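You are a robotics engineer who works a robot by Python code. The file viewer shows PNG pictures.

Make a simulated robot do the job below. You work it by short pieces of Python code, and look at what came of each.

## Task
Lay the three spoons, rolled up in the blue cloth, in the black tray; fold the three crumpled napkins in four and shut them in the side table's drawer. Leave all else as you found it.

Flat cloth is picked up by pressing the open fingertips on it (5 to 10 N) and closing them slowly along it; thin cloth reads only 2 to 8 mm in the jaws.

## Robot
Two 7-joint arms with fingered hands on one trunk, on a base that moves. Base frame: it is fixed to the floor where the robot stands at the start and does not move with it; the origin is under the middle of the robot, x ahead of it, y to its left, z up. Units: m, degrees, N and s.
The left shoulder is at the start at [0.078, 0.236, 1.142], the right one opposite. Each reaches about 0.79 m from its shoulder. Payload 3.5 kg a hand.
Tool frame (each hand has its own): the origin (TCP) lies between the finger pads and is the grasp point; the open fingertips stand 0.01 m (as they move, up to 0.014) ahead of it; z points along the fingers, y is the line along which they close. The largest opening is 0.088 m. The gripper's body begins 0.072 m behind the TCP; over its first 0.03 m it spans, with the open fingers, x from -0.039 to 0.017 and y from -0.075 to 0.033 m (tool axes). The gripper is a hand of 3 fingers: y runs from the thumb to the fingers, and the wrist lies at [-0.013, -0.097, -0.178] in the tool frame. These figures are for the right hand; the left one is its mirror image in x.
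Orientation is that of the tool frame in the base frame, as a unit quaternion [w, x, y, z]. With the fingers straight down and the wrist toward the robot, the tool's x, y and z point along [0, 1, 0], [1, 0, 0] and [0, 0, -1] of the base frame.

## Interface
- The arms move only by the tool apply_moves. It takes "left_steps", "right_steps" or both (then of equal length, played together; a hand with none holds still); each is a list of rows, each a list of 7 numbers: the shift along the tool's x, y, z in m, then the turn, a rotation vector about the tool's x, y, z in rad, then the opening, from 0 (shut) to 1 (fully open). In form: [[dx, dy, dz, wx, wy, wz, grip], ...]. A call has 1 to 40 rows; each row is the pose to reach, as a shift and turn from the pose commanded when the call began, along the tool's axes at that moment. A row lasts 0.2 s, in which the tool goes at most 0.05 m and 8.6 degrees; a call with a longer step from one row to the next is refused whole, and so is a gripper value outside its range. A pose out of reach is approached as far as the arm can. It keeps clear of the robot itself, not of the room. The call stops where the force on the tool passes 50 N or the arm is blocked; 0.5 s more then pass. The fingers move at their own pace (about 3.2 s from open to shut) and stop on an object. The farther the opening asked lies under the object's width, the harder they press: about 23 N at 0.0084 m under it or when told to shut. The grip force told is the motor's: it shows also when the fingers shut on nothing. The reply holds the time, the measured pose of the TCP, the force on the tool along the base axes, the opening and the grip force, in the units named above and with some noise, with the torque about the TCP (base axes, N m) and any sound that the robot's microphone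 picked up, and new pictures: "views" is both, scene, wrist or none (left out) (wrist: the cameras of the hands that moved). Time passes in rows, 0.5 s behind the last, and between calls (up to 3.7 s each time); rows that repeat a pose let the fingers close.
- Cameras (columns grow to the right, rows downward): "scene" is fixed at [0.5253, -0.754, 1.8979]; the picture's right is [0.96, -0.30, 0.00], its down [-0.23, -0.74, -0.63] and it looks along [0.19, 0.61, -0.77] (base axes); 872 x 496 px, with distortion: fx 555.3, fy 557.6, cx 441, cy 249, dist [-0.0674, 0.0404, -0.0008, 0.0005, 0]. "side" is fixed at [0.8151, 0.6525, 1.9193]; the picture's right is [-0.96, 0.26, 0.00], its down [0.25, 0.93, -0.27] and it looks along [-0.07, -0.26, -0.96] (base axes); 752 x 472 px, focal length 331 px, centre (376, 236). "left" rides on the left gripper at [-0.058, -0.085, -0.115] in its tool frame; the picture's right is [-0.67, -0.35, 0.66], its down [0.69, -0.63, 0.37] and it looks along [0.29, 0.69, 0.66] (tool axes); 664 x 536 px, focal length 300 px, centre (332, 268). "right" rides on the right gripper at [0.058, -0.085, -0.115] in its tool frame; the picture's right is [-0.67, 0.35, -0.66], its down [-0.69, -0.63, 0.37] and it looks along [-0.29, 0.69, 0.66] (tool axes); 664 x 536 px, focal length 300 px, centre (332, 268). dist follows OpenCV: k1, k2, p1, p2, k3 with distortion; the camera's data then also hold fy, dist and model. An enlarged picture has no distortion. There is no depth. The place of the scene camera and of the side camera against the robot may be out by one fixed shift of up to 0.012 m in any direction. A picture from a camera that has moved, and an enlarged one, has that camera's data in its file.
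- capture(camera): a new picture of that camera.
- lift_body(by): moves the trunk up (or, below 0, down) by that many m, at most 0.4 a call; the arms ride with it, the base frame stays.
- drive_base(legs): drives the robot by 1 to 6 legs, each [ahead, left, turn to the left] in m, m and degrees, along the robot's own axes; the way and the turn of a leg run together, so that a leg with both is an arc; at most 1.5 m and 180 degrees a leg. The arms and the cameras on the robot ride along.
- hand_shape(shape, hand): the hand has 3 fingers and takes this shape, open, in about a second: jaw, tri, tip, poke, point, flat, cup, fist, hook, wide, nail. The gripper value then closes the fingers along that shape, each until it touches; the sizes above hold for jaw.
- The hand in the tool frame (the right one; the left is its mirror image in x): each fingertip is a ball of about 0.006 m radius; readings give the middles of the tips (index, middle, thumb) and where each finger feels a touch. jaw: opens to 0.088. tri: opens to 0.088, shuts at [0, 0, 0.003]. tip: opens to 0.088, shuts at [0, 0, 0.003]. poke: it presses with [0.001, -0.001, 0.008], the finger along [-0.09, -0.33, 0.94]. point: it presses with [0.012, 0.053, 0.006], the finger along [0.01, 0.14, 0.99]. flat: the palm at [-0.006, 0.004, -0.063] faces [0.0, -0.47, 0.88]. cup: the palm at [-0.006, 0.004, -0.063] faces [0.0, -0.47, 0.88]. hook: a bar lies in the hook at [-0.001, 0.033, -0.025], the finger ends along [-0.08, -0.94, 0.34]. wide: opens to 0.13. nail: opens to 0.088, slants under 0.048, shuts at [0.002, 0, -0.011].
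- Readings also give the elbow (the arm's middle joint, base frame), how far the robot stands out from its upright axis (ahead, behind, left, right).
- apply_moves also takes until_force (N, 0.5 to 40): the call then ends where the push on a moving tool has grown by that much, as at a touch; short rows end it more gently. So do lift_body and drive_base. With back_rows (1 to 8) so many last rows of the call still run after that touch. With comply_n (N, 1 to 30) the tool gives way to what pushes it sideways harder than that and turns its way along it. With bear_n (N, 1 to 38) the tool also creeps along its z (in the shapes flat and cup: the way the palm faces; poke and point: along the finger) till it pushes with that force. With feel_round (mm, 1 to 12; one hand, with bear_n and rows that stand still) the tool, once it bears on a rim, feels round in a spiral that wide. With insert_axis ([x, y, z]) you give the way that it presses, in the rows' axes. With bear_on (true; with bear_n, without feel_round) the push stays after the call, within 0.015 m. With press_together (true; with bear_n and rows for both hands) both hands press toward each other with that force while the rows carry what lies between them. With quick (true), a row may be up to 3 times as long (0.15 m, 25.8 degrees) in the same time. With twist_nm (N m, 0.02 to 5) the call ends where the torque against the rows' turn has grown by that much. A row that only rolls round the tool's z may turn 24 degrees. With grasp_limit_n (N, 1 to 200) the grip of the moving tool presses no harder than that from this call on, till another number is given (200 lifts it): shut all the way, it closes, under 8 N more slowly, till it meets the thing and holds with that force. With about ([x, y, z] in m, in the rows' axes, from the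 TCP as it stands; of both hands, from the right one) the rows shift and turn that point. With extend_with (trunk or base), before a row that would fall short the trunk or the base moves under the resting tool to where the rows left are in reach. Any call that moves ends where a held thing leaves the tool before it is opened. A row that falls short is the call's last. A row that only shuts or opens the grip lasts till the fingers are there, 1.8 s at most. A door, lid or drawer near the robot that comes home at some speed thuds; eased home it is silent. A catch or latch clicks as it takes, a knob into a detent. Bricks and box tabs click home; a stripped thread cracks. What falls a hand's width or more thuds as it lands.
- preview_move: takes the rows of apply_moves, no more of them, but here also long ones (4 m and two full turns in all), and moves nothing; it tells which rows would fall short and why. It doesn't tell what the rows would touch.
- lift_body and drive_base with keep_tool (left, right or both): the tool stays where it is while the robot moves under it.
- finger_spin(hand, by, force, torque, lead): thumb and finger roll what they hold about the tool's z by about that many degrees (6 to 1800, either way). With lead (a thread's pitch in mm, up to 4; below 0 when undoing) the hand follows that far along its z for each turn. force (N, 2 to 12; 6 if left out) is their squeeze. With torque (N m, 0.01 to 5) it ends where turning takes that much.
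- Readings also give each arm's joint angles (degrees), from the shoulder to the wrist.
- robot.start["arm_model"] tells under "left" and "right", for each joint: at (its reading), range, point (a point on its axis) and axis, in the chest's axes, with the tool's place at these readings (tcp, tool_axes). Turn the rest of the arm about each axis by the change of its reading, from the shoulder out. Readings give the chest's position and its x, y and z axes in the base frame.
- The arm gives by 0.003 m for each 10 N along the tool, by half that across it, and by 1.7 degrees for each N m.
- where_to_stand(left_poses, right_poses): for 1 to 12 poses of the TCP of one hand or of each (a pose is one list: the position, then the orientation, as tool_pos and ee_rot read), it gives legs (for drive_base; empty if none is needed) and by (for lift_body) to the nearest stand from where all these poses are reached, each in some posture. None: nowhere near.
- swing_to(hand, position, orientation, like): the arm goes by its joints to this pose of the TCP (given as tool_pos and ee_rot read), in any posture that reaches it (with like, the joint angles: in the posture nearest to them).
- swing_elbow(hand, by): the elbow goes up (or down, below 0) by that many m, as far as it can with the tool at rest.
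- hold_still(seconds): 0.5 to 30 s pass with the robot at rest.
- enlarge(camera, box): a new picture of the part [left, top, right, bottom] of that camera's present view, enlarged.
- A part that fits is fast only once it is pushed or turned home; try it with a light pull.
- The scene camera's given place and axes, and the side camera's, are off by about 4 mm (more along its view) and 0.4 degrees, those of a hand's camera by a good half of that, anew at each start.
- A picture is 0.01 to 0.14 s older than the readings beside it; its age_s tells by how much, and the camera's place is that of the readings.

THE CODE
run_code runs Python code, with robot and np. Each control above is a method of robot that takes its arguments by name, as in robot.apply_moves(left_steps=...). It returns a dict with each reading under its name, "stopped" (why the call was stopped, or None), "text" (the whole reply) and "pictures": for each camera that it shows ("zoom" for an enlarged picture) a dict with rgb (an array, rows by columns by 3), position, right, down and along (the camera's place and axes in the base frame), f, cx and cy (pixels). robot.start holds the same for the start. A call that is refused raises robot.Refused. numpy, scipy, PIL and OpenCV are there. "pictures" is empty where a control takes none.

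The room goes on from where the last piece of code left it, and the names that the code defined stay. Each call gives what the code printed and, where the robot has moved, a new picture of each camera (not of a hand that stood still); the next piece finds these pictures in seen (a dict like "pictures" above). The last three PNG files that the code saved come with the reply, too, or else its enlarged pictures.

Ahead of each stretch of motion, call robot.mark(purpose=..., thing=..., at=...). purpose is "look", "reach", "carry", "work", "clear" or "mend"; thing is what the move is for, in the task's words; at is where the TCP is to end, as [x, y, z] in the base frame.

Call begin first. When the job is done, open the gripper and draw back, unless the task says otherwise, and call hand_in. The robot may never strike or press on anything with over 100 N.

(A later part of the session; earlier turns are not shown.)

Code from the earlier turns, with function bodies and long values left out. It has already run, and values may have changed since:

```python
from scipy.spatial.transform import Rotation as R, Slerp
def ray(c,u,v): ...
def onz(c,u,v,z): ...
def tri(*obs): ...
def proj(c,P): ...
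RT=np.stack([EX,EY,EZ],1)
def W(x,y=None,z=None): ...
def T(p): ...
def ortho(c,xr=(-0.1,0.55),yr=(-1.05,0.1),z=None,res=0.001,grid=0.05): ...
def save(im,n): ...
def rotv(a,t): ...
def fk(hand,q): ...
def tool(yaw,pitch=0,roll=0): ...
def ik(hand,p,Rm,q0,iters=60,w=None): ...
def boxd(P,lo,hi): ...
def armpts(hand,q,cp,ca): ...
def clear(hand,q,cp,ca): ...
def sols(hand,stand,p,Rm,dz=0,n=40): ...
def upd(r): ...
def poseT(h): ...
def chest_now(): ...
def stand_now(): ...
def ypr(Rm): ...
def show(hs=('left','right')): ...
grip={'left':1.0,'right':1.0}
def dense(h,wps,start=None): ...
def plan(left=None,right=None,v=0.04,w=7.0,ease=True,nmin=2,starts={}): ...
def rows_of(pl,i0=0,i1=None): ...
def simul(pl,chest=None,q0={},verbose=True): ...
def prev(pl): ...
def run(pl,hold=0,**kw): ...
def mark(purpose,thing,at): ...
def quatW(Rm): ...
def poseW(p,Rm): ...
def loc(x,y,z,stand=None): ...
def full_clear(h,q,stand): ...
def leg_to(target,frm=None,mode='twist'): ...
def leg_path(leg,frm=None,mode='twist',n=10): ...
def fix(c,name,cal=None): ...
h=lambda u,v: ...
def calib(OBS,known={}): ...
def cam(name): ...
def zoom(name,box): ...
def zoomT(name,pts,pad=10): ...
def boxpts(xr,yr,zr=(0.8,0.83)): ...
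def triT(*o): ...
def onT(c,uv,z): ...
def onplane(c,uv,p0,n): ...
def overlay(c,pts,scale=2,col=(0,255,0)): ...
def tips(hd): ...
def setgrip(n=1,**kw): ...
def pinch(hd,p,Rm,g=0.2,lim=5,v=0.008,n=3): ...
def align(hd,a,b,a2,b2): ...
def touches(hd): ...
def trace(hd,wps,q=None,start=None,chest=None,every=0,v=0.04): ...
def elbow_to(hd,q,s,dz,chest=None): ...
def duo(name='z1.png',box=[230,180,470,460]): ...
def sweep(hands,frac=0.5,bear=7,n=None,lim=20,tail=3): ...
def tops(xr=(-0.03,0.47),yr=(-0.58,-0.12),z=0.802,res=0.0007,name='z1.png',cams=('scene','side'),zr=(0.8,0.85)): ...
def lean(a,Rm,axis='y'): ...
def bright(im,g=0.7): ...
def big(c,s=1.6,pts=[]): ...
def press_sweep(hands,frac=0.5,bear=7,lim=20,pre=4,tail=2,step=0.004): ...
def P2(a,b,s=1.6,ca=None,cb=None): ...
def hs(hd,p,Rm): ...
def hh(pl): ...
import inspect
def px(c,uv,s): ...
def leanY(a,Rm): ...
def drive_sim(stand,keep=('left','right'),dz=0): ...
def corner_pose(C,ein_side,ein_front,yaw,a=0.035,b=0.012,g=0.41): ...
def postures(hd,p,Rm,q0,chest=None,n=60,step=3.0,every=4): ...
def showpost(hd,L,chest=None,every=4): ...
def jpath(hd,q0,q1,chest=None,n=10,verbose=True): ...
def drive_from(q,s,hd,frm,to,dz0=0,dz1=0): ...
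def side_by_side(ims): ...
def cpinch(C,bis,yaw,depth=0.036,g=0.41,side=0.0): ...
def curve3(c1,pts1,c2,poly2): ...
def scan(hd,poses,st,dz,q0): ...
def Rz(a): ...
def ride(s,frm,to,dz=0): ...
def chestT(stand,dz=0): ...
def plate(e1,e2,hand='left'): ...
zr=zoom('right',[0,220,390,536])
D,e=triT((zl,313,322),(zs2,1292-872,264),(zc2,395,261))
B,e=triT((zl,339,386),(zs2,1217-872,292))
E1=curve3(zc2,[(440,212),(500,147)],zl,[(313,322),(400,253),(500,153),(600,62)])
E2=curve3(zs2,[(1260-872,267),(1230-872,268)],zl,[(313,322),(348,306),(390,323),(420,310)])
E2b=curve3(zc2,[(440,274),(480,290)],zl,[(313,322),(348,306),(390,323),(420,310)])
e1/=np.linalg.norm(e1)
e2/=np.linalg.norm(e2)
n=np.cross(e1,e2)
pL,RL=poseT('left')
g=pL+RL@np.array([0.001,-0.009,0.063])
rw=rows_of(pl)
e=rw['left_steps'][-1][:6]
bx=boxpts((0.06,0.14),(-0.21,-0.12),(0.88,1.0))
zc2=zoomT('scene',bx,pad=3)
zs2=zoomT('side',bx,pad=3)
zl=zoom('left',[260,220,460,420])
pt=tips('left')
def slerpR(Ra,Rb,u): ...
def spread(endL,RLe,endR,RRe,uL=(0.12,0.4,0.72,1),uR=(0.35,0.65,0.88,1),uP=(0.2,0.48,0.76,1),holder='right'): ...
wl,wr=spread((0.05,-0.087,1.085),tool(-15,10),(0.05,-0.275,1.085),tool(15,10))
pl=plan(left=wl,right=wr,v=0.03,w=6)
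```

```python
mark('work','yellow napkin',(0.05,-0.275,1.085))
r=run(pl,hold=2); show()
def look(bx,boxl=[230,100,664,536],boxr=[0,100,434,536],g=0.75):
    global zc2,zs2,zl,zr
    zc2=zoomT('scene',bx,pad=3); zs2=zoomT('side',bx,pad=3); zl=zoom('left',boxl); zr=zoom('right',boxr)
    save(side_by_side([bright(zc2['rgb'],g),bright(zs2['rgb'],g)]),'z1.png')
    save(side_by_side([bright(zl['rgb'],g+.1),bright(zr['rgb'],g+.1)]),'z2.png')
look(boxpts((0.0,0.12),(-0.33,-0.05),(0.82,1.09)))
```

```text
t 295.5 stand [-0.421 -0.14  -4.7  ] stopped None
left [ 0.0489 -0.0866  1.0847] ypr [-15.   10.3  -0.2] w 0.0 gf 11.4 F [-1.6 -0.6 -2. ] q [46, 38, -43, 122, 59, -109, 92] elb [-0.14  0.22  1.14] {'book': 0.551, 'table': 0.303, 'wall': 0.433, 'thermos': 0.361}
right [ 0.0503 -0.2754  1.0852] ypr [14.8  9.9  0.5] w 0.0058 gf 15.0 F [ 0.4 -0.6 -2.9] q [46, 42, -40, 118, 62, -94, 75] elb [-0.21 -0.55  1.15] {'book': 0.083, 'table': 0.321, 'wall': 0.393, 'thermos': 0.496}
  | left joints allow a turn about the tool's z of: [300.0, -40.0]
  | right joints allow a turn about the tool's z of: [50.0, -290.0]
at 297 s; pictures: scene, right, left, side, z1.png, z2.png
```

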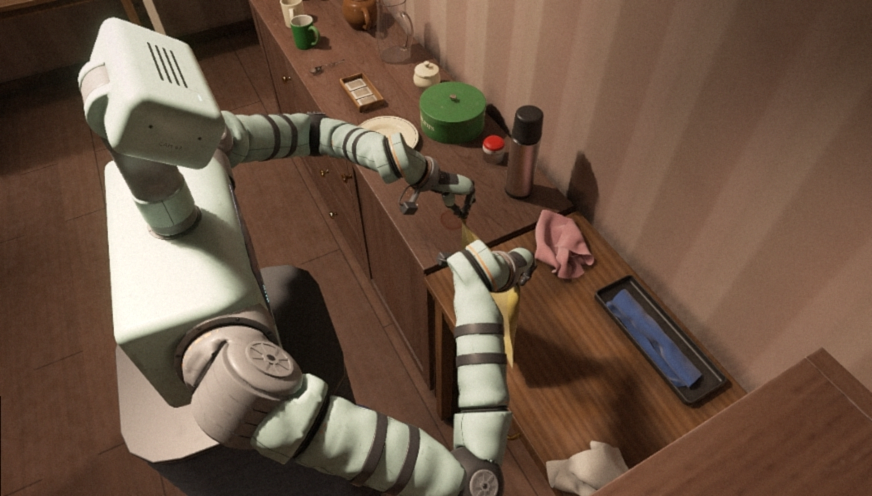

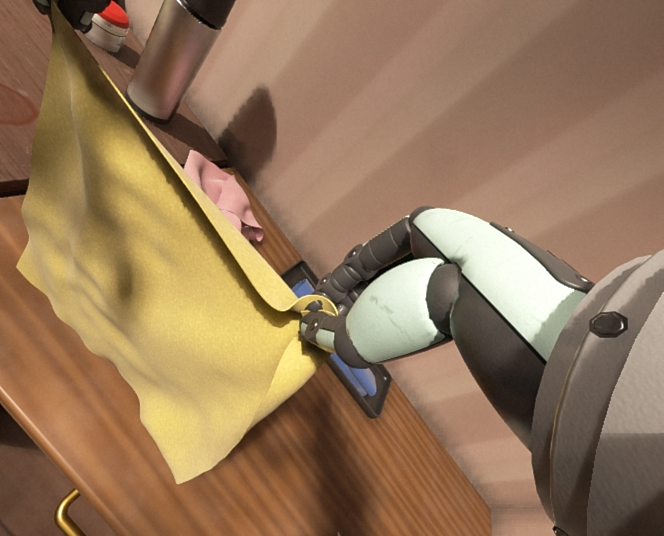

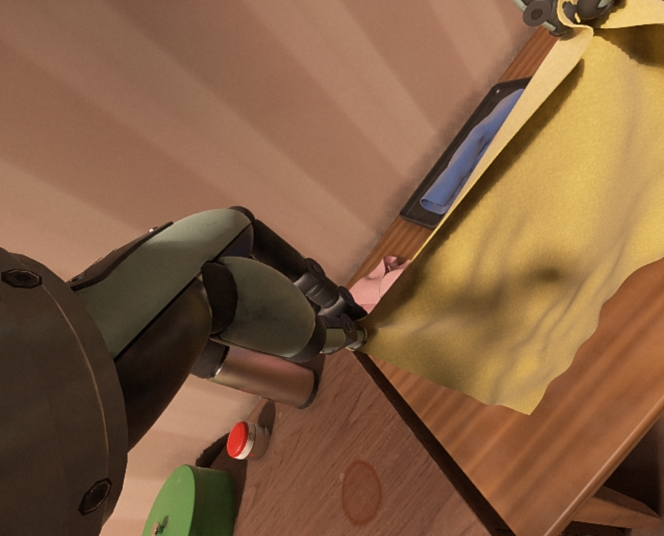

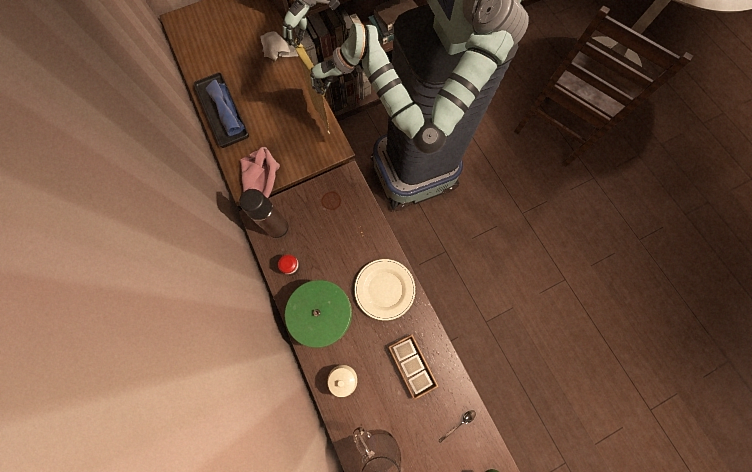

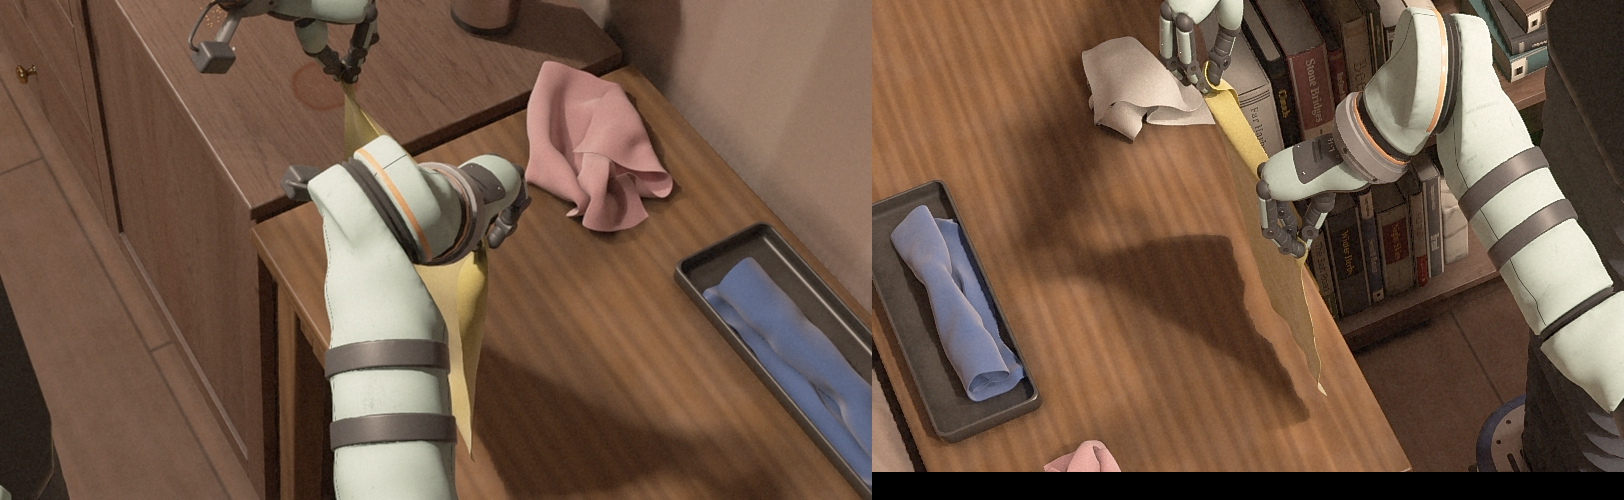

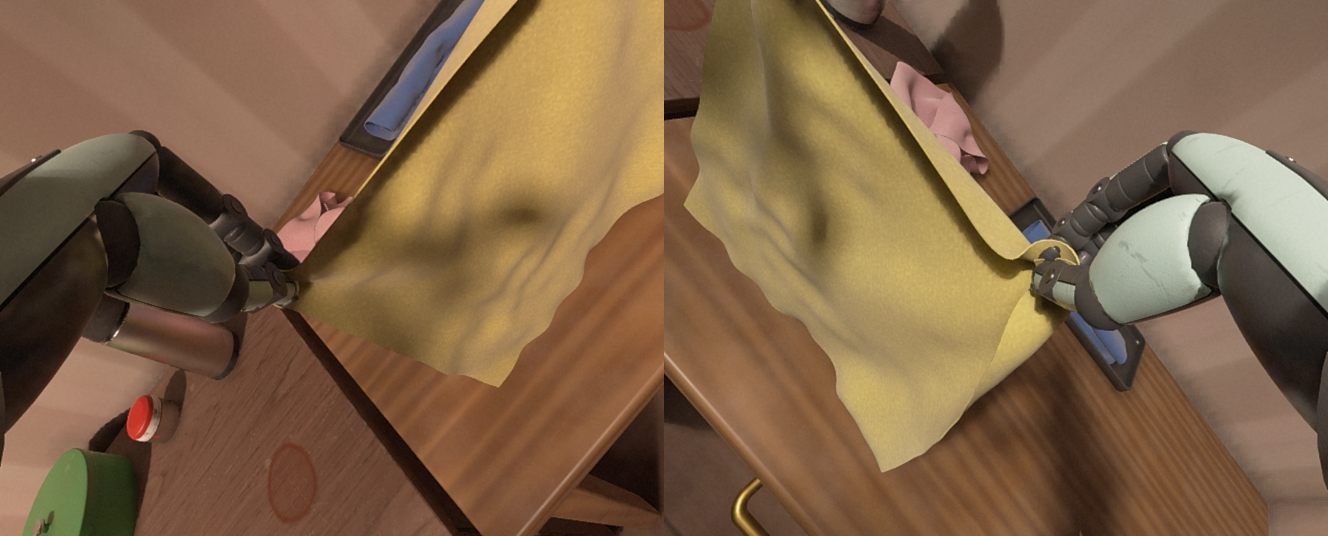

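```python
BL,e=triT((zl,500,387),(zr,685-664,204),(zs2,1326-872,396)); print('BL',BL.round(4),e)
BR,e=triT((zr,883-664,472),(zc2,472,461)); print('BR',BR.round(4),e)
print(np.linalg.norm(BL-BR), np.linalg.norm(BL-poseT('left')[0]), np.linalg.norm(BR-poseT('right')[0]))
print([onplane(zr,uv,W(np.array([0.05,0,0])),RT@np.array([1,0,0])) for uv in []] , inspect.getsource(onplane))
def onX(c,uv,X):
    a=onT(c,uv,0.8); b=onT(c,uv,0.9); t=(X-a[0])/(b[0]-a[0]); return a+(b-a)*t
for uv in [(45,235),(85,285),(130,320),(170,370),(175,400),(280,430),(310,400),(330,340),(365,300),(400,310)]: print(uv,onX(zr,uv,0.052).round(3))
a=zoom('right',[230,230,400,400]); save(bright(a['rgb'],0.8),'z1.png')
```

```text
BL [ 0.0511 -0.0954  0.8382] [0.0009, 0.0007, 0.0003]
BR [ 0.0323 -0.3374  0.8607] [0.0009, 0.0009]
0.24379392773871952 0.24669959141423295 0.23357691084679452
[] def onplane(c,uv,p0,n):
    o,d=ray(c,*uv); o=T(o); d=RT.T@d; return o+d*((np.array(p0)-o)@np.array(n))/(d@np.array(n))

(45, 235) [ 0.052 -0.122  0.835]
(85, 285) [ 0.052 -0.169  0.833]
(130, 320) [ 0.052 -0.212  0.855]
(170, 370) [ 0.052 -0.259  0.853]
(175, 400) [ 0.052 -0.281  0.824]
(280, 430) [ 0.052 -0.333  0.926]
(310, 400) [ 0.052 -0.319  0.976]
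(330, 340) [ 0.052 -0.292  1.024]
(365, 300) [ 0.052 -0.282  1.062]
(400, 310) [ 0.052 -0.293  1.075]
at 297 s; pictures: z1.png
```

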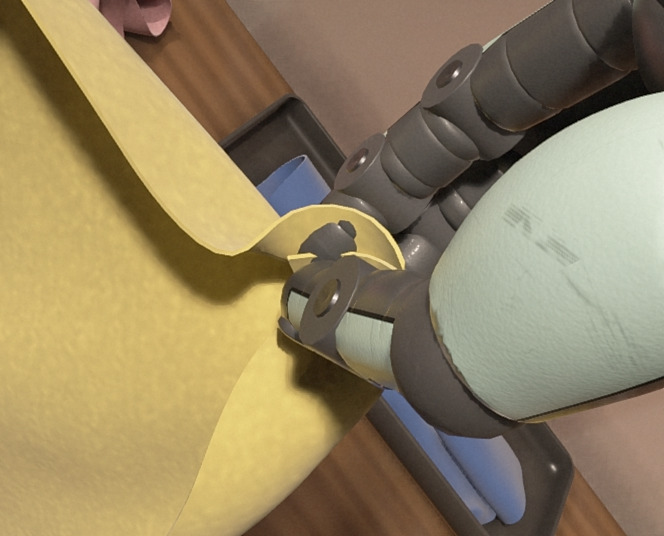

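```python
YL,YR=-0.087,-0.275
dzr=-0.022
d0L=[((0.003,YL,1.066),tool(-15,10),0)]; d0R=[((0.003,YR,1.066+dzr),tool(22,8),0)]
d1L=[((0.018,YL,1.042),tool(-15,10),0),((0.09,YL,0.980),tool(-15,10),0),((0.172,YL,0.905),tool(-15,12),0)]
d1R=[((0.018,YR,1.042+dzr),tool(25,7),0),((0.09,YR,0.980+dzr),tool(33,5),0),((0.172,YR,0.905+dzr),tool(40,5),0)]
d2L=[((0.135,YL,0.91),tool(-17,14),0),((0.09,YL,0.888),tool(-20,20),0),((0.05,YL,0.848),tool(-25,27),0)]
d2R=[((0.14,YR,0.89),tool(48,3),0),((0.105,YR,0.874),tool(58,0),0),((0.072,YR,0.843),tool(70,0),0)]
for hd,sq in (('left',(d0L,d1L,d2L)),('right',(d0R,d1R,d2R))):
    q=None;s=None
    for w in sq: q,s=trace(hd,w,q,s)
pl=plan(left=d0L+d1L+d2L,right=d0R+d1R+d2R); hh(pl)
```

```text
left book 0.549 elbow-table 0.301 bad 0 q [  42.   37.  -46.  129.   57. -115.   98.] elb [-0.16  0.22  1.12]
left book 0.549 elbow-table 0.235 bad 0 q [ 47.  28. -56.  75.  30. -55.  70.] elb [-0.14  0.17  1.11]
left book 0.557 elbow-table 0.212 bad 0 q [ 22.  33. -57.  93. -16. -41.  84.] elb [-0.25  0.22  1.04]
right book 0.065 elbow-table 0.354 bad 0 q [ 39.  45. -43. 124.  59. -88.  68.] elb [-0.25 -0.57  1.13]
right book 0.065 elbow-table 0.239 bad 0 q [ 53.  21. -50.  47.  84. -44. -15.] elb [-0.17 -0.45  1.13]
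right book 0.151 elbow-table 0.219 bad 0 q [ 45.  27. -51.  59.  99. -60. -40.] elb [-0.2  -0.48  1.11]
hand-hand 0.088 lowest body {'left': 0.84, 'right': 0.854}
at 297 s; pictures: none, as the robot has not moved
```

```python
mark('work','yellow napkin',d1R[-1][0])
r=run(plan(left=d0L,right=d0R,v=0.01,w=3))
r=run(plan(left=d1L,right=d1R,v=[0.011,0.016,0.016],w=4)); show()
look(boxpts((-0.02,0.22),(-0.34,-0.05),(0.8,0.92)),[150,100,664,536],[0,100,514,536])
```

```text
t 304.0 stand [-0.421 -0.14  -4.7  ] stopped None
left [ 0.1716 -0.0865  0.9048] ypr [-15.1  11.8  -0.2] w 0.0 gf 12.4 F [-0.7 -0.3 -1.1] q [46, 28, -55, 76, 30, -56, 70] elb [-0.14  0.17  1.11] {'book': 0.558, 'table': 0.139, 'wall': 0.312, 'thermos': 0.244}
right [ 0.1715 -0.2752  0.8825] ypr [40.1  5.  -0.2] w 0.0058 gf 15.2 F [-0.2 -0.1 -1.2] q [52, 22, -49, 50, 81, -44, -13] elb [-0.17 -0.45  1.13] {'book': 0.184, 'table': 0.123, 'wall': 0.295, 'thermos': 0.415}
  | left joints allow a turn about the tool's z of: [30.0, -90.0]
  | right joints allow a turn about the tool's z of: [100.0, -20.0]
at 304 s; pictures: scene, right, left, side, z1.png, z2.png
```

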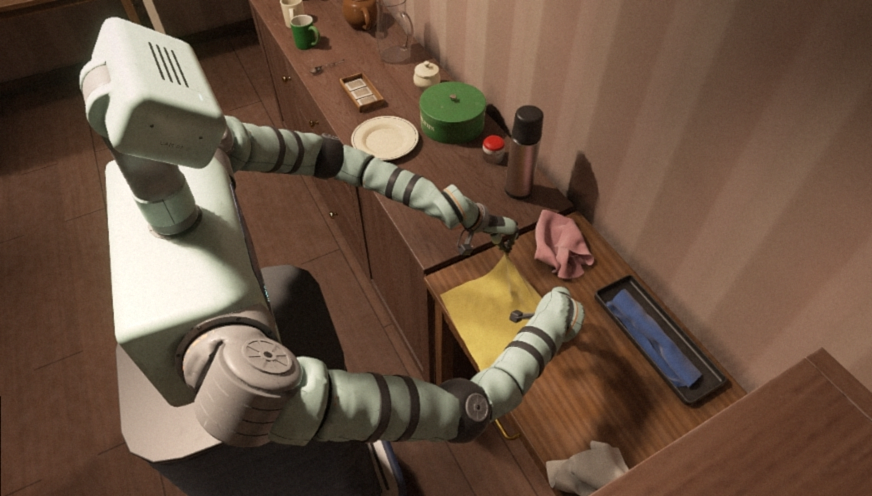

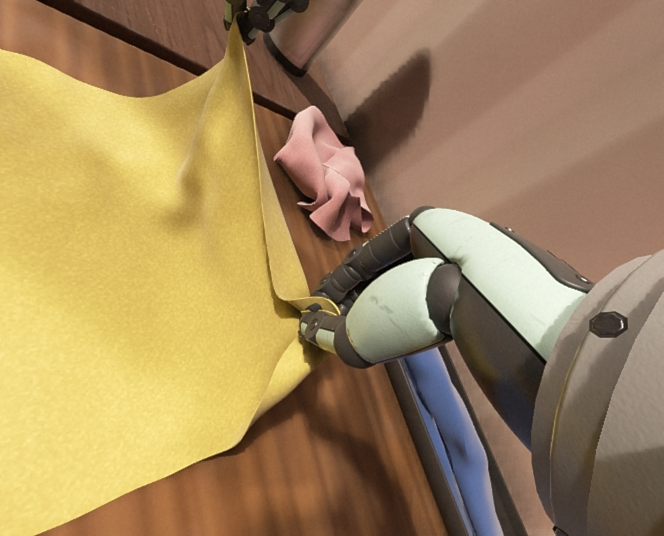

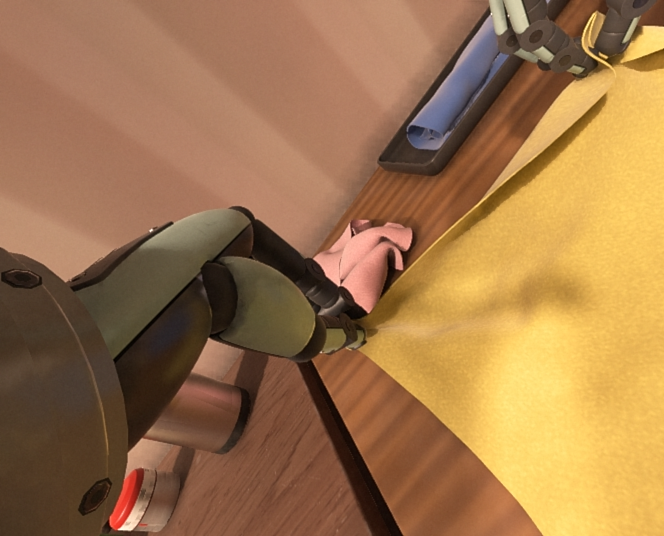

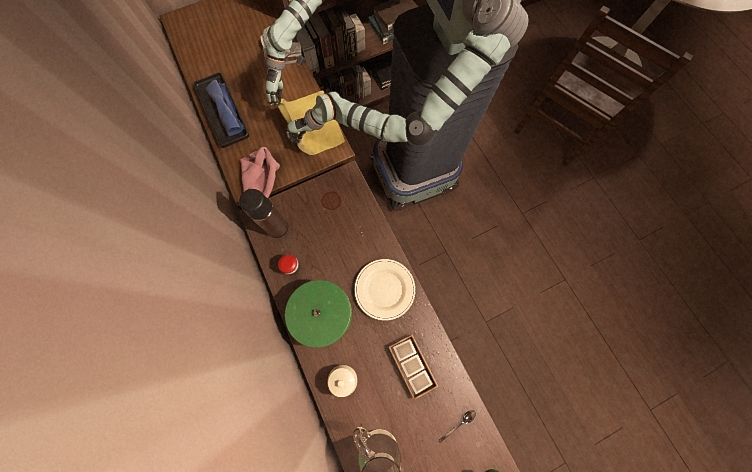

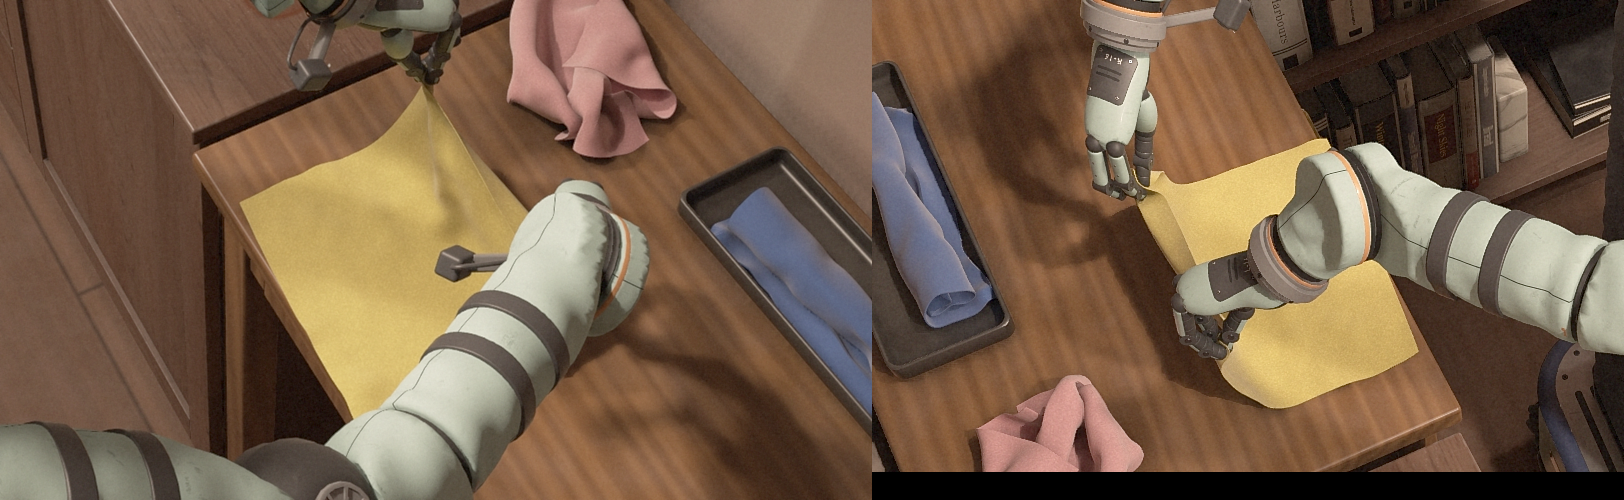

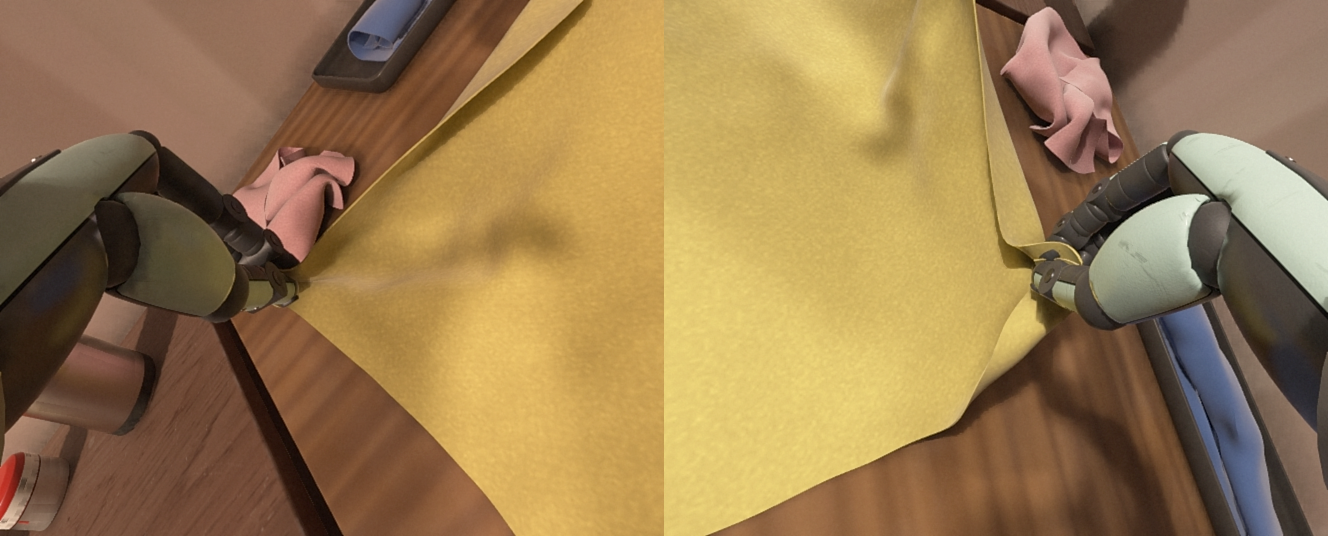

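```python
BL=onT(zc2,(240,203),0.802); print(BL,onT(zs2,(1419-872,353),0.802)); BR=onT(zs2,(1327-872,139),0.802); print(BR)
save(np.concatenate([ortho(c,(-0.03,0.22),(-0.36,-0.03),z=0.802,res=0.0005) for c in (zc2,zs2)],1),'z1.png')
```

```text
[ 0.0085 -0.065   0.802 ] [ 0.0091 -0.0641  0.802 ]
[-0.0092 -0.3105  0.802 ]
at 304 s; pictures: z1.png
```

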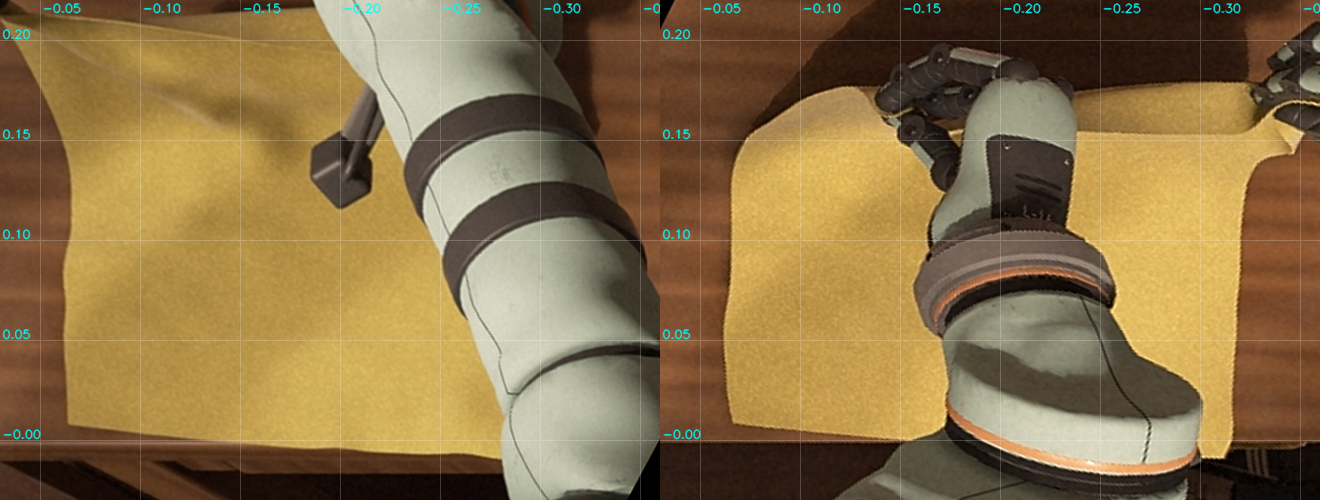

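```python
d2L=[((0.135,-0.086,0.914),tool(-17,14),0),((0.085,-0.084,0.904),tool(-20,19),0),((0.045,-0.082,0.87),tool(-24,25),0),((0.025,-0.081,0.828),tool(-27,30),0)]
d2R=[((0.132,-0.274,0.893),tool(48,3),0),((0.085,-0.272,0.885),tool(57,1),0),((0.047,-0.27,0.858),tool(66,0),0),((0.028,-0.269,0.826),tool(74,0),0)]
pl=plan(left=d2L,right=d2R,v=0.015,w=4); hh(pl); simul(pl)
mark('work','yellow napkin',d2R[-1][0])
r=run(pl); show()
look(boxpts((-0.02,0.17),(-0.34,-0.05),(0.8,0.85)),[230,100,664,536],[0,100,434,536])
```

```text
hand-hand 0.103 lowest body {'left': 0.818, 'right': 0.837}
left rows 15 bad [] {'book': 0.558, 'table': 0.05, 'wall': 0.31, 'thermos': 0.242} q end [ 15.  32. -55.  92. -30. -34.  88.] elb [-0.28  0.23  1.03] max dq 7.0
right rows 15 bad [] {'book': 0.124, 'table': 0.066, 'wall': 0.293, 'thermos': 0.415} q end [ 40.  30. -53.  69.  96. -58. -39.] elb [-0.22 -0.5   1.09] max dq 5.0
t 308.1 stand [-0.421 -0.14  -4.7  ] stopped None
left [ 0.0263 -0.0817  0.8281] ypr [-26.9  30.1   0.1] w 0.0 gf 11.9 F [-1.6  0.5 -0.1] q [16, 32, -56, 93, -31, -35, 90] elb [-0.28  0.23  1.03] {'book': 0.592, 'table': 0.052, 'wall': 0.474, 'thermos': 0.366}
right [ 0.028  -0.2692  0.8267] ypr [73.8 -0.   0.2] w 0.0047 gf 14.9 F [-0.6 -0.5 -2.4] q [40, 30, -53, 70, 96, -59, -38] elb [-0.23 -0.5   1.09] {'book': 0.133, 'table': 0.069, 'wall': 0.405, 'thermos': 0.48}
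  | left joints allow a turn about the tool's z of: [290.0, -70.0]
  | right joints allow a turn about the tool's z of: [120.0, -50.0]
at 308 s; pictures: scene, right, left, side, z1.png, z2.png
```

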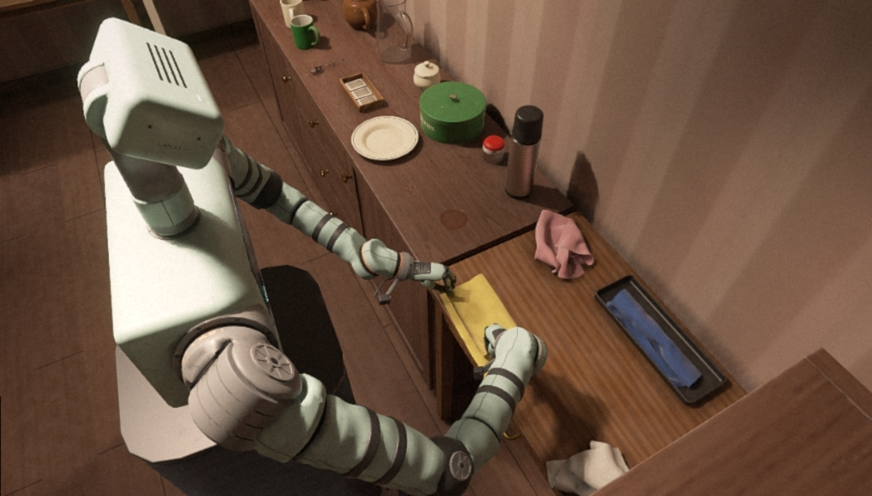

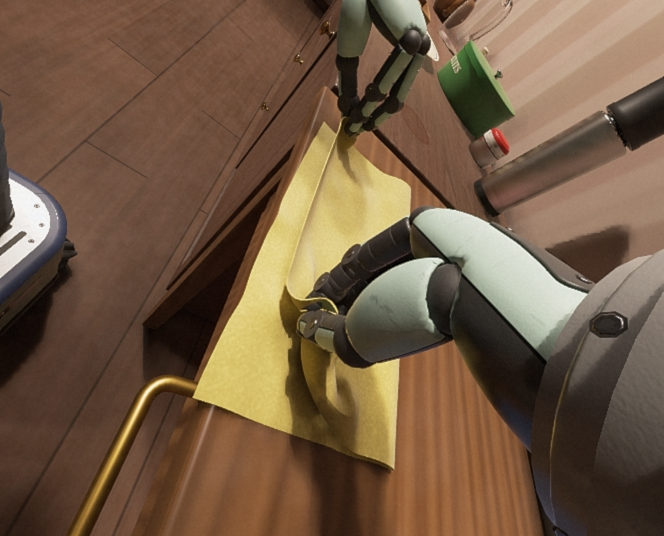

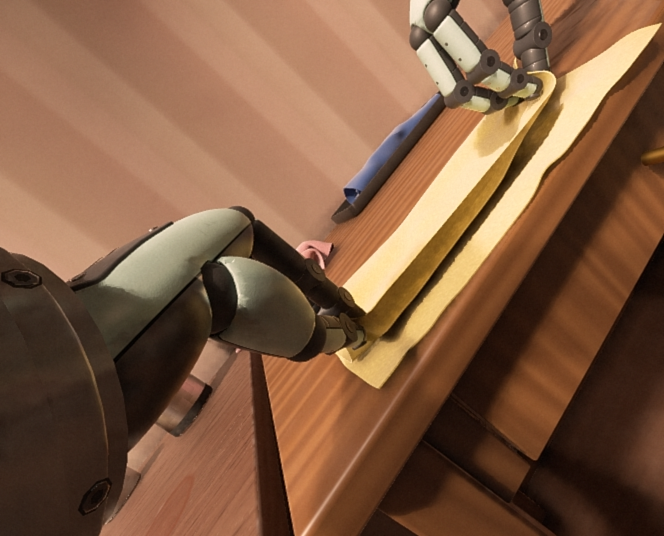

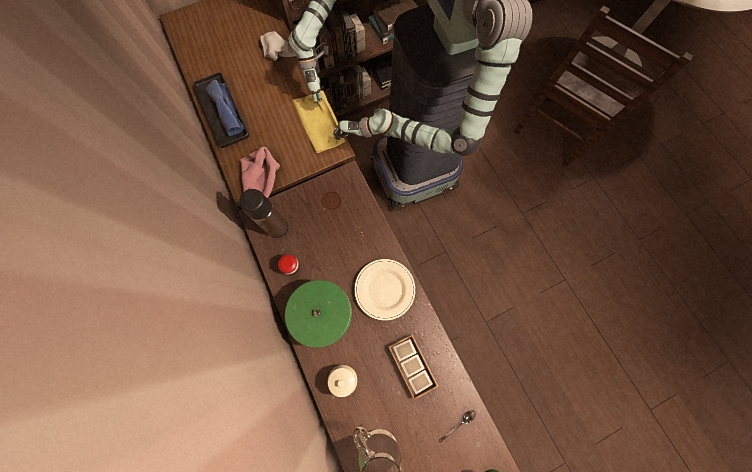

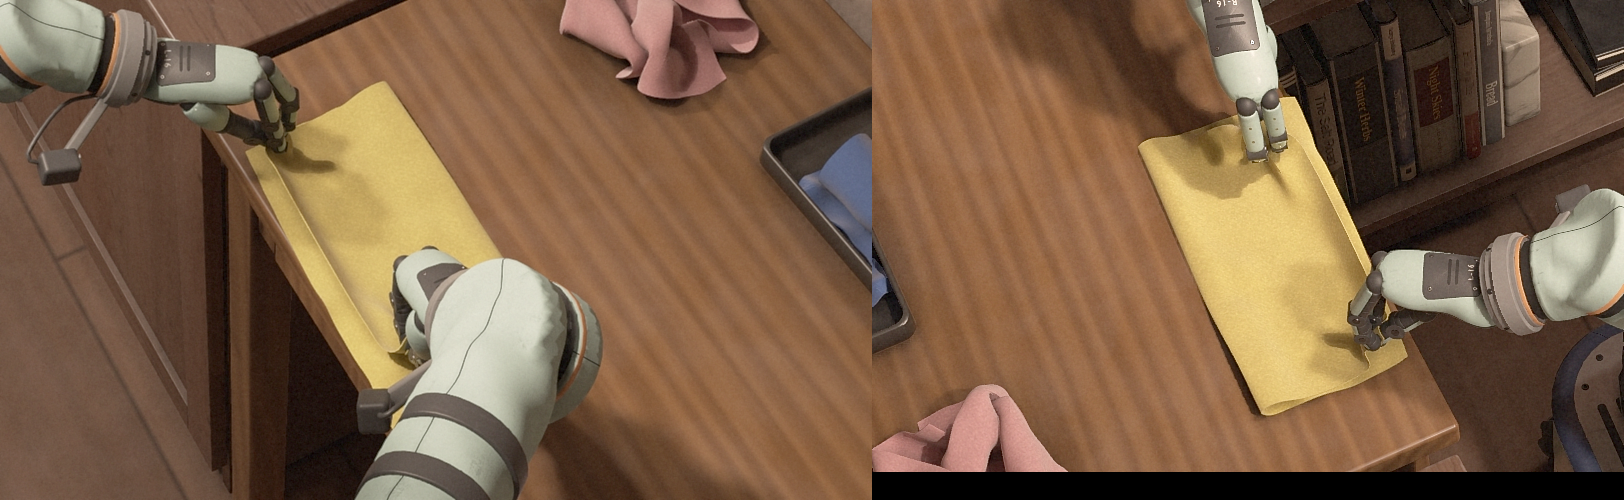

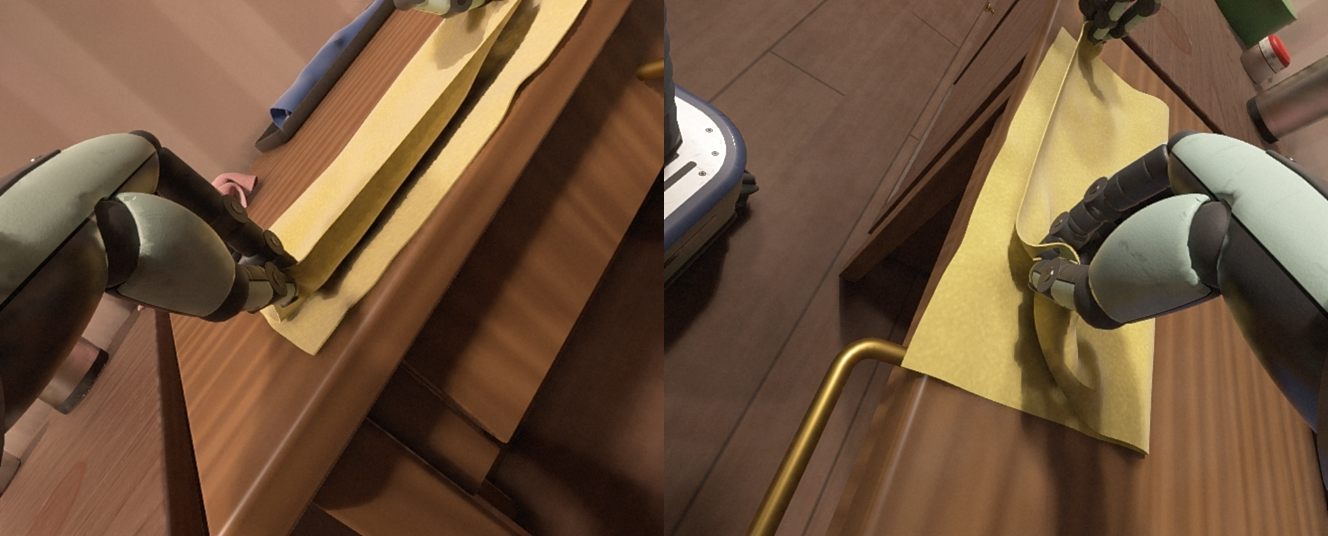

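```python
show()
o=tops(xr=(-0.06,0.47),yr=(-0.72,0.12),res=0.001,name='z1.png')
save(np.concatenate([cam('left')['rgb'],cam('right')['rgb']],1),'z2.png')
save(cam('scene')['rgb'],'z3.png')
```

```text
t 308.1 stand [-0.421 -0.14  -4.7  ] stopped None
left [ 0.0263 -0.0817  0.8281] ypr [-26.9  30.1   0.1] w 0.0 gf 11.9 F [-1.6  0.5 -0.1] q [16, 32, -56, 93, -31, -35, 90] elb [-0.28  0.23  1.03] {'book': 0.592, 'table': 0.052, 'wall': 0.474, 'thermos': 0.366}
right [ 0.028  -0.2692  0.8267] ypr [73.8 -0.   0.2] w 0.0047 gf 14.9 F [-0.6 -0.5 -2.4] q [40, 30, -53, 70, 96, -59, -38] elb [-0.23 -0.5   1.09] {'book': 0.133, 'table': 0.069, 'wall': 0.405, 'thermos': 0.48}
  | left joints allow a turn about the tool's z of: [290.0, -70.0]
  | right joints allow a turn about the tool's z of: [120.0, -50.0]
at 308 s; pictures: z1.png, z2.png, z3.png
```

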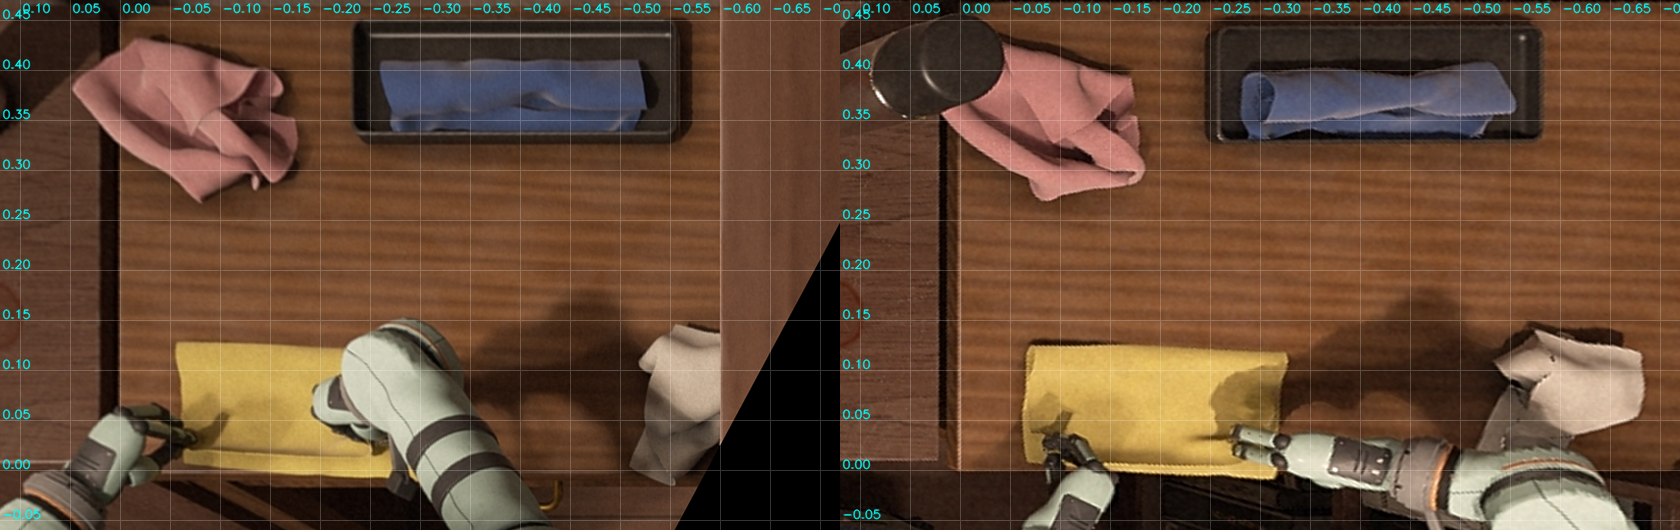

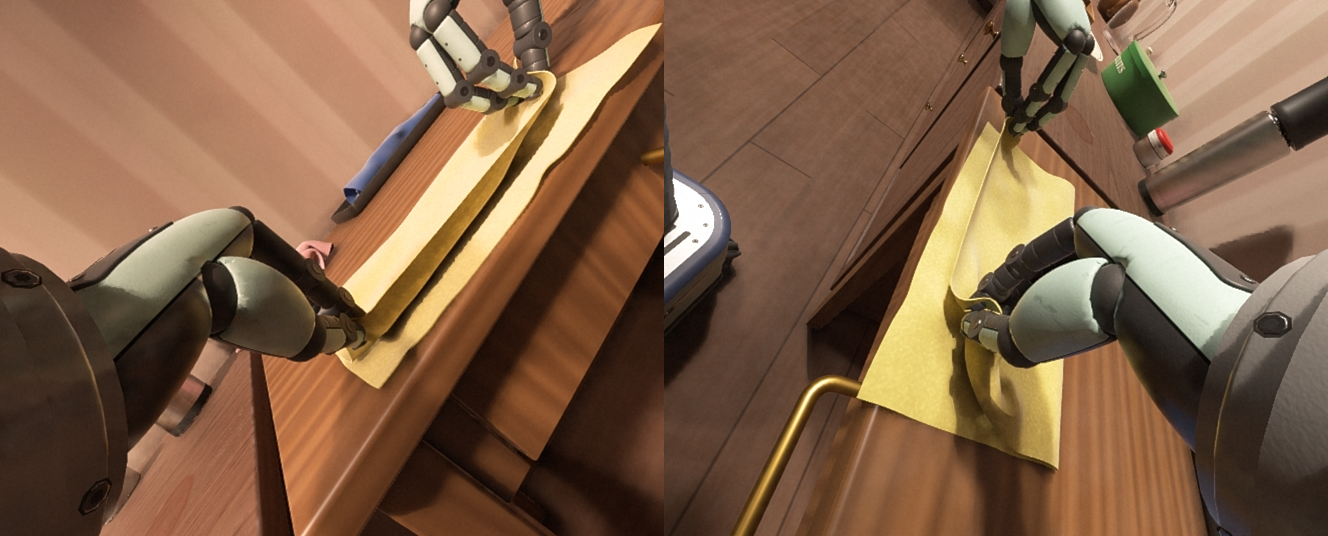

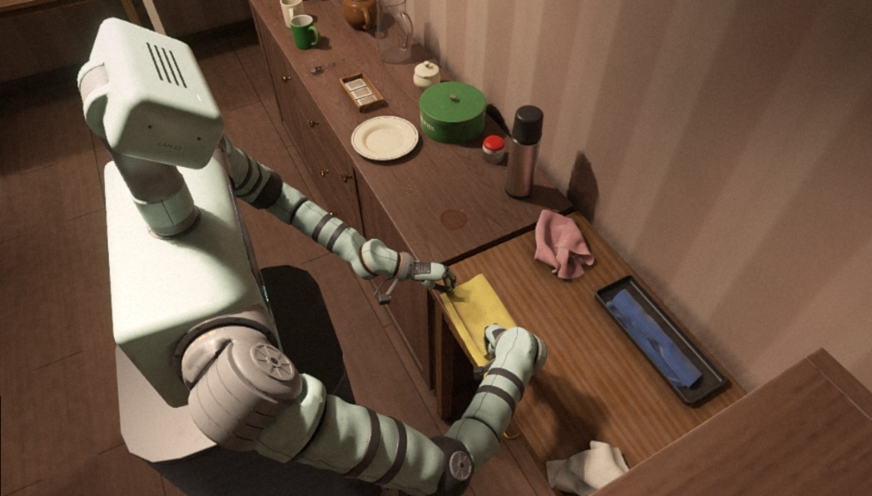

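```python
pL,RL=poseT('left'); pR,RR=poseT('right')
pl=plan(left=[(np.array([0.018,-0.082,0.820]),RL,0)],right=[(np.array([0.010,-0.274,0.820]),RR,0)],v=0.008)
simul(pl); hh(pl)
mark('work','yellow napkin',[0.018,-0.082,0.820])
run(pl); show()
look(boxpts((-0.03,0.15),(-0.34,-0.04),(0.8,0.84)),boxl=[280,20,664,420],boxr=[150,100,480,500])
```

```text
left rows 4 bad [] {'book': 0.59, 'table': 0.046, 'wall': 0.472, 'thermos': 0.365} q end [ 15.  31. -56.  91. -34. -34.  91.] elb [-0.29  0.22  1.03] max dq 1.0
right rows 4 bad [] {'book': 0.124, 'table': 0.06, 'wall': 0.402, 'thermos': 0.479} q end [ 37.  32. -53.  73.  95. -58. -37.] elb [-0.24 -0.51  1.09] max dq 1.0
hand-hand 0.102 lowest body {'left': 0.81, 'right': 0.831}
t 309.3 stand [-0.421 -0.14  -4.7  ] stopped None
left [ 0.018  -0.0823  0.8199] ypr [-26.9  30.   -0. ] w 0.0 gf 11.8 F [-1.4 -3.7 -0.6] q [14, 31, -55, 92, -34, -34, 90] elb [-0.29  0.22  1.03] {'book': 0.591, 'table': 0.049, 'wall': 0.483, 'thermos': 0.374}
right [ 0.0098 -0.274   0.8202] ypr [73.8 -0.   0.2] w 0.0047 gf 14.5 F [-0.2 -0.6 -2.5] q [37, 32, -53, 74, 94, -58, -36] elb [-0.24 -0.51  1.09] {'book': 0.121, 'table': 0.063, 'wall': 0.423, 'thermos': 0.496}
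  | left joints allow a turn about the tool's z of: [290.0, -70.0]
  | right joints allow a turn about the tool's z of: [120.0, -70.0]
at 309 s; pictures: scene, right, left, side, z1.png, z2.png
```

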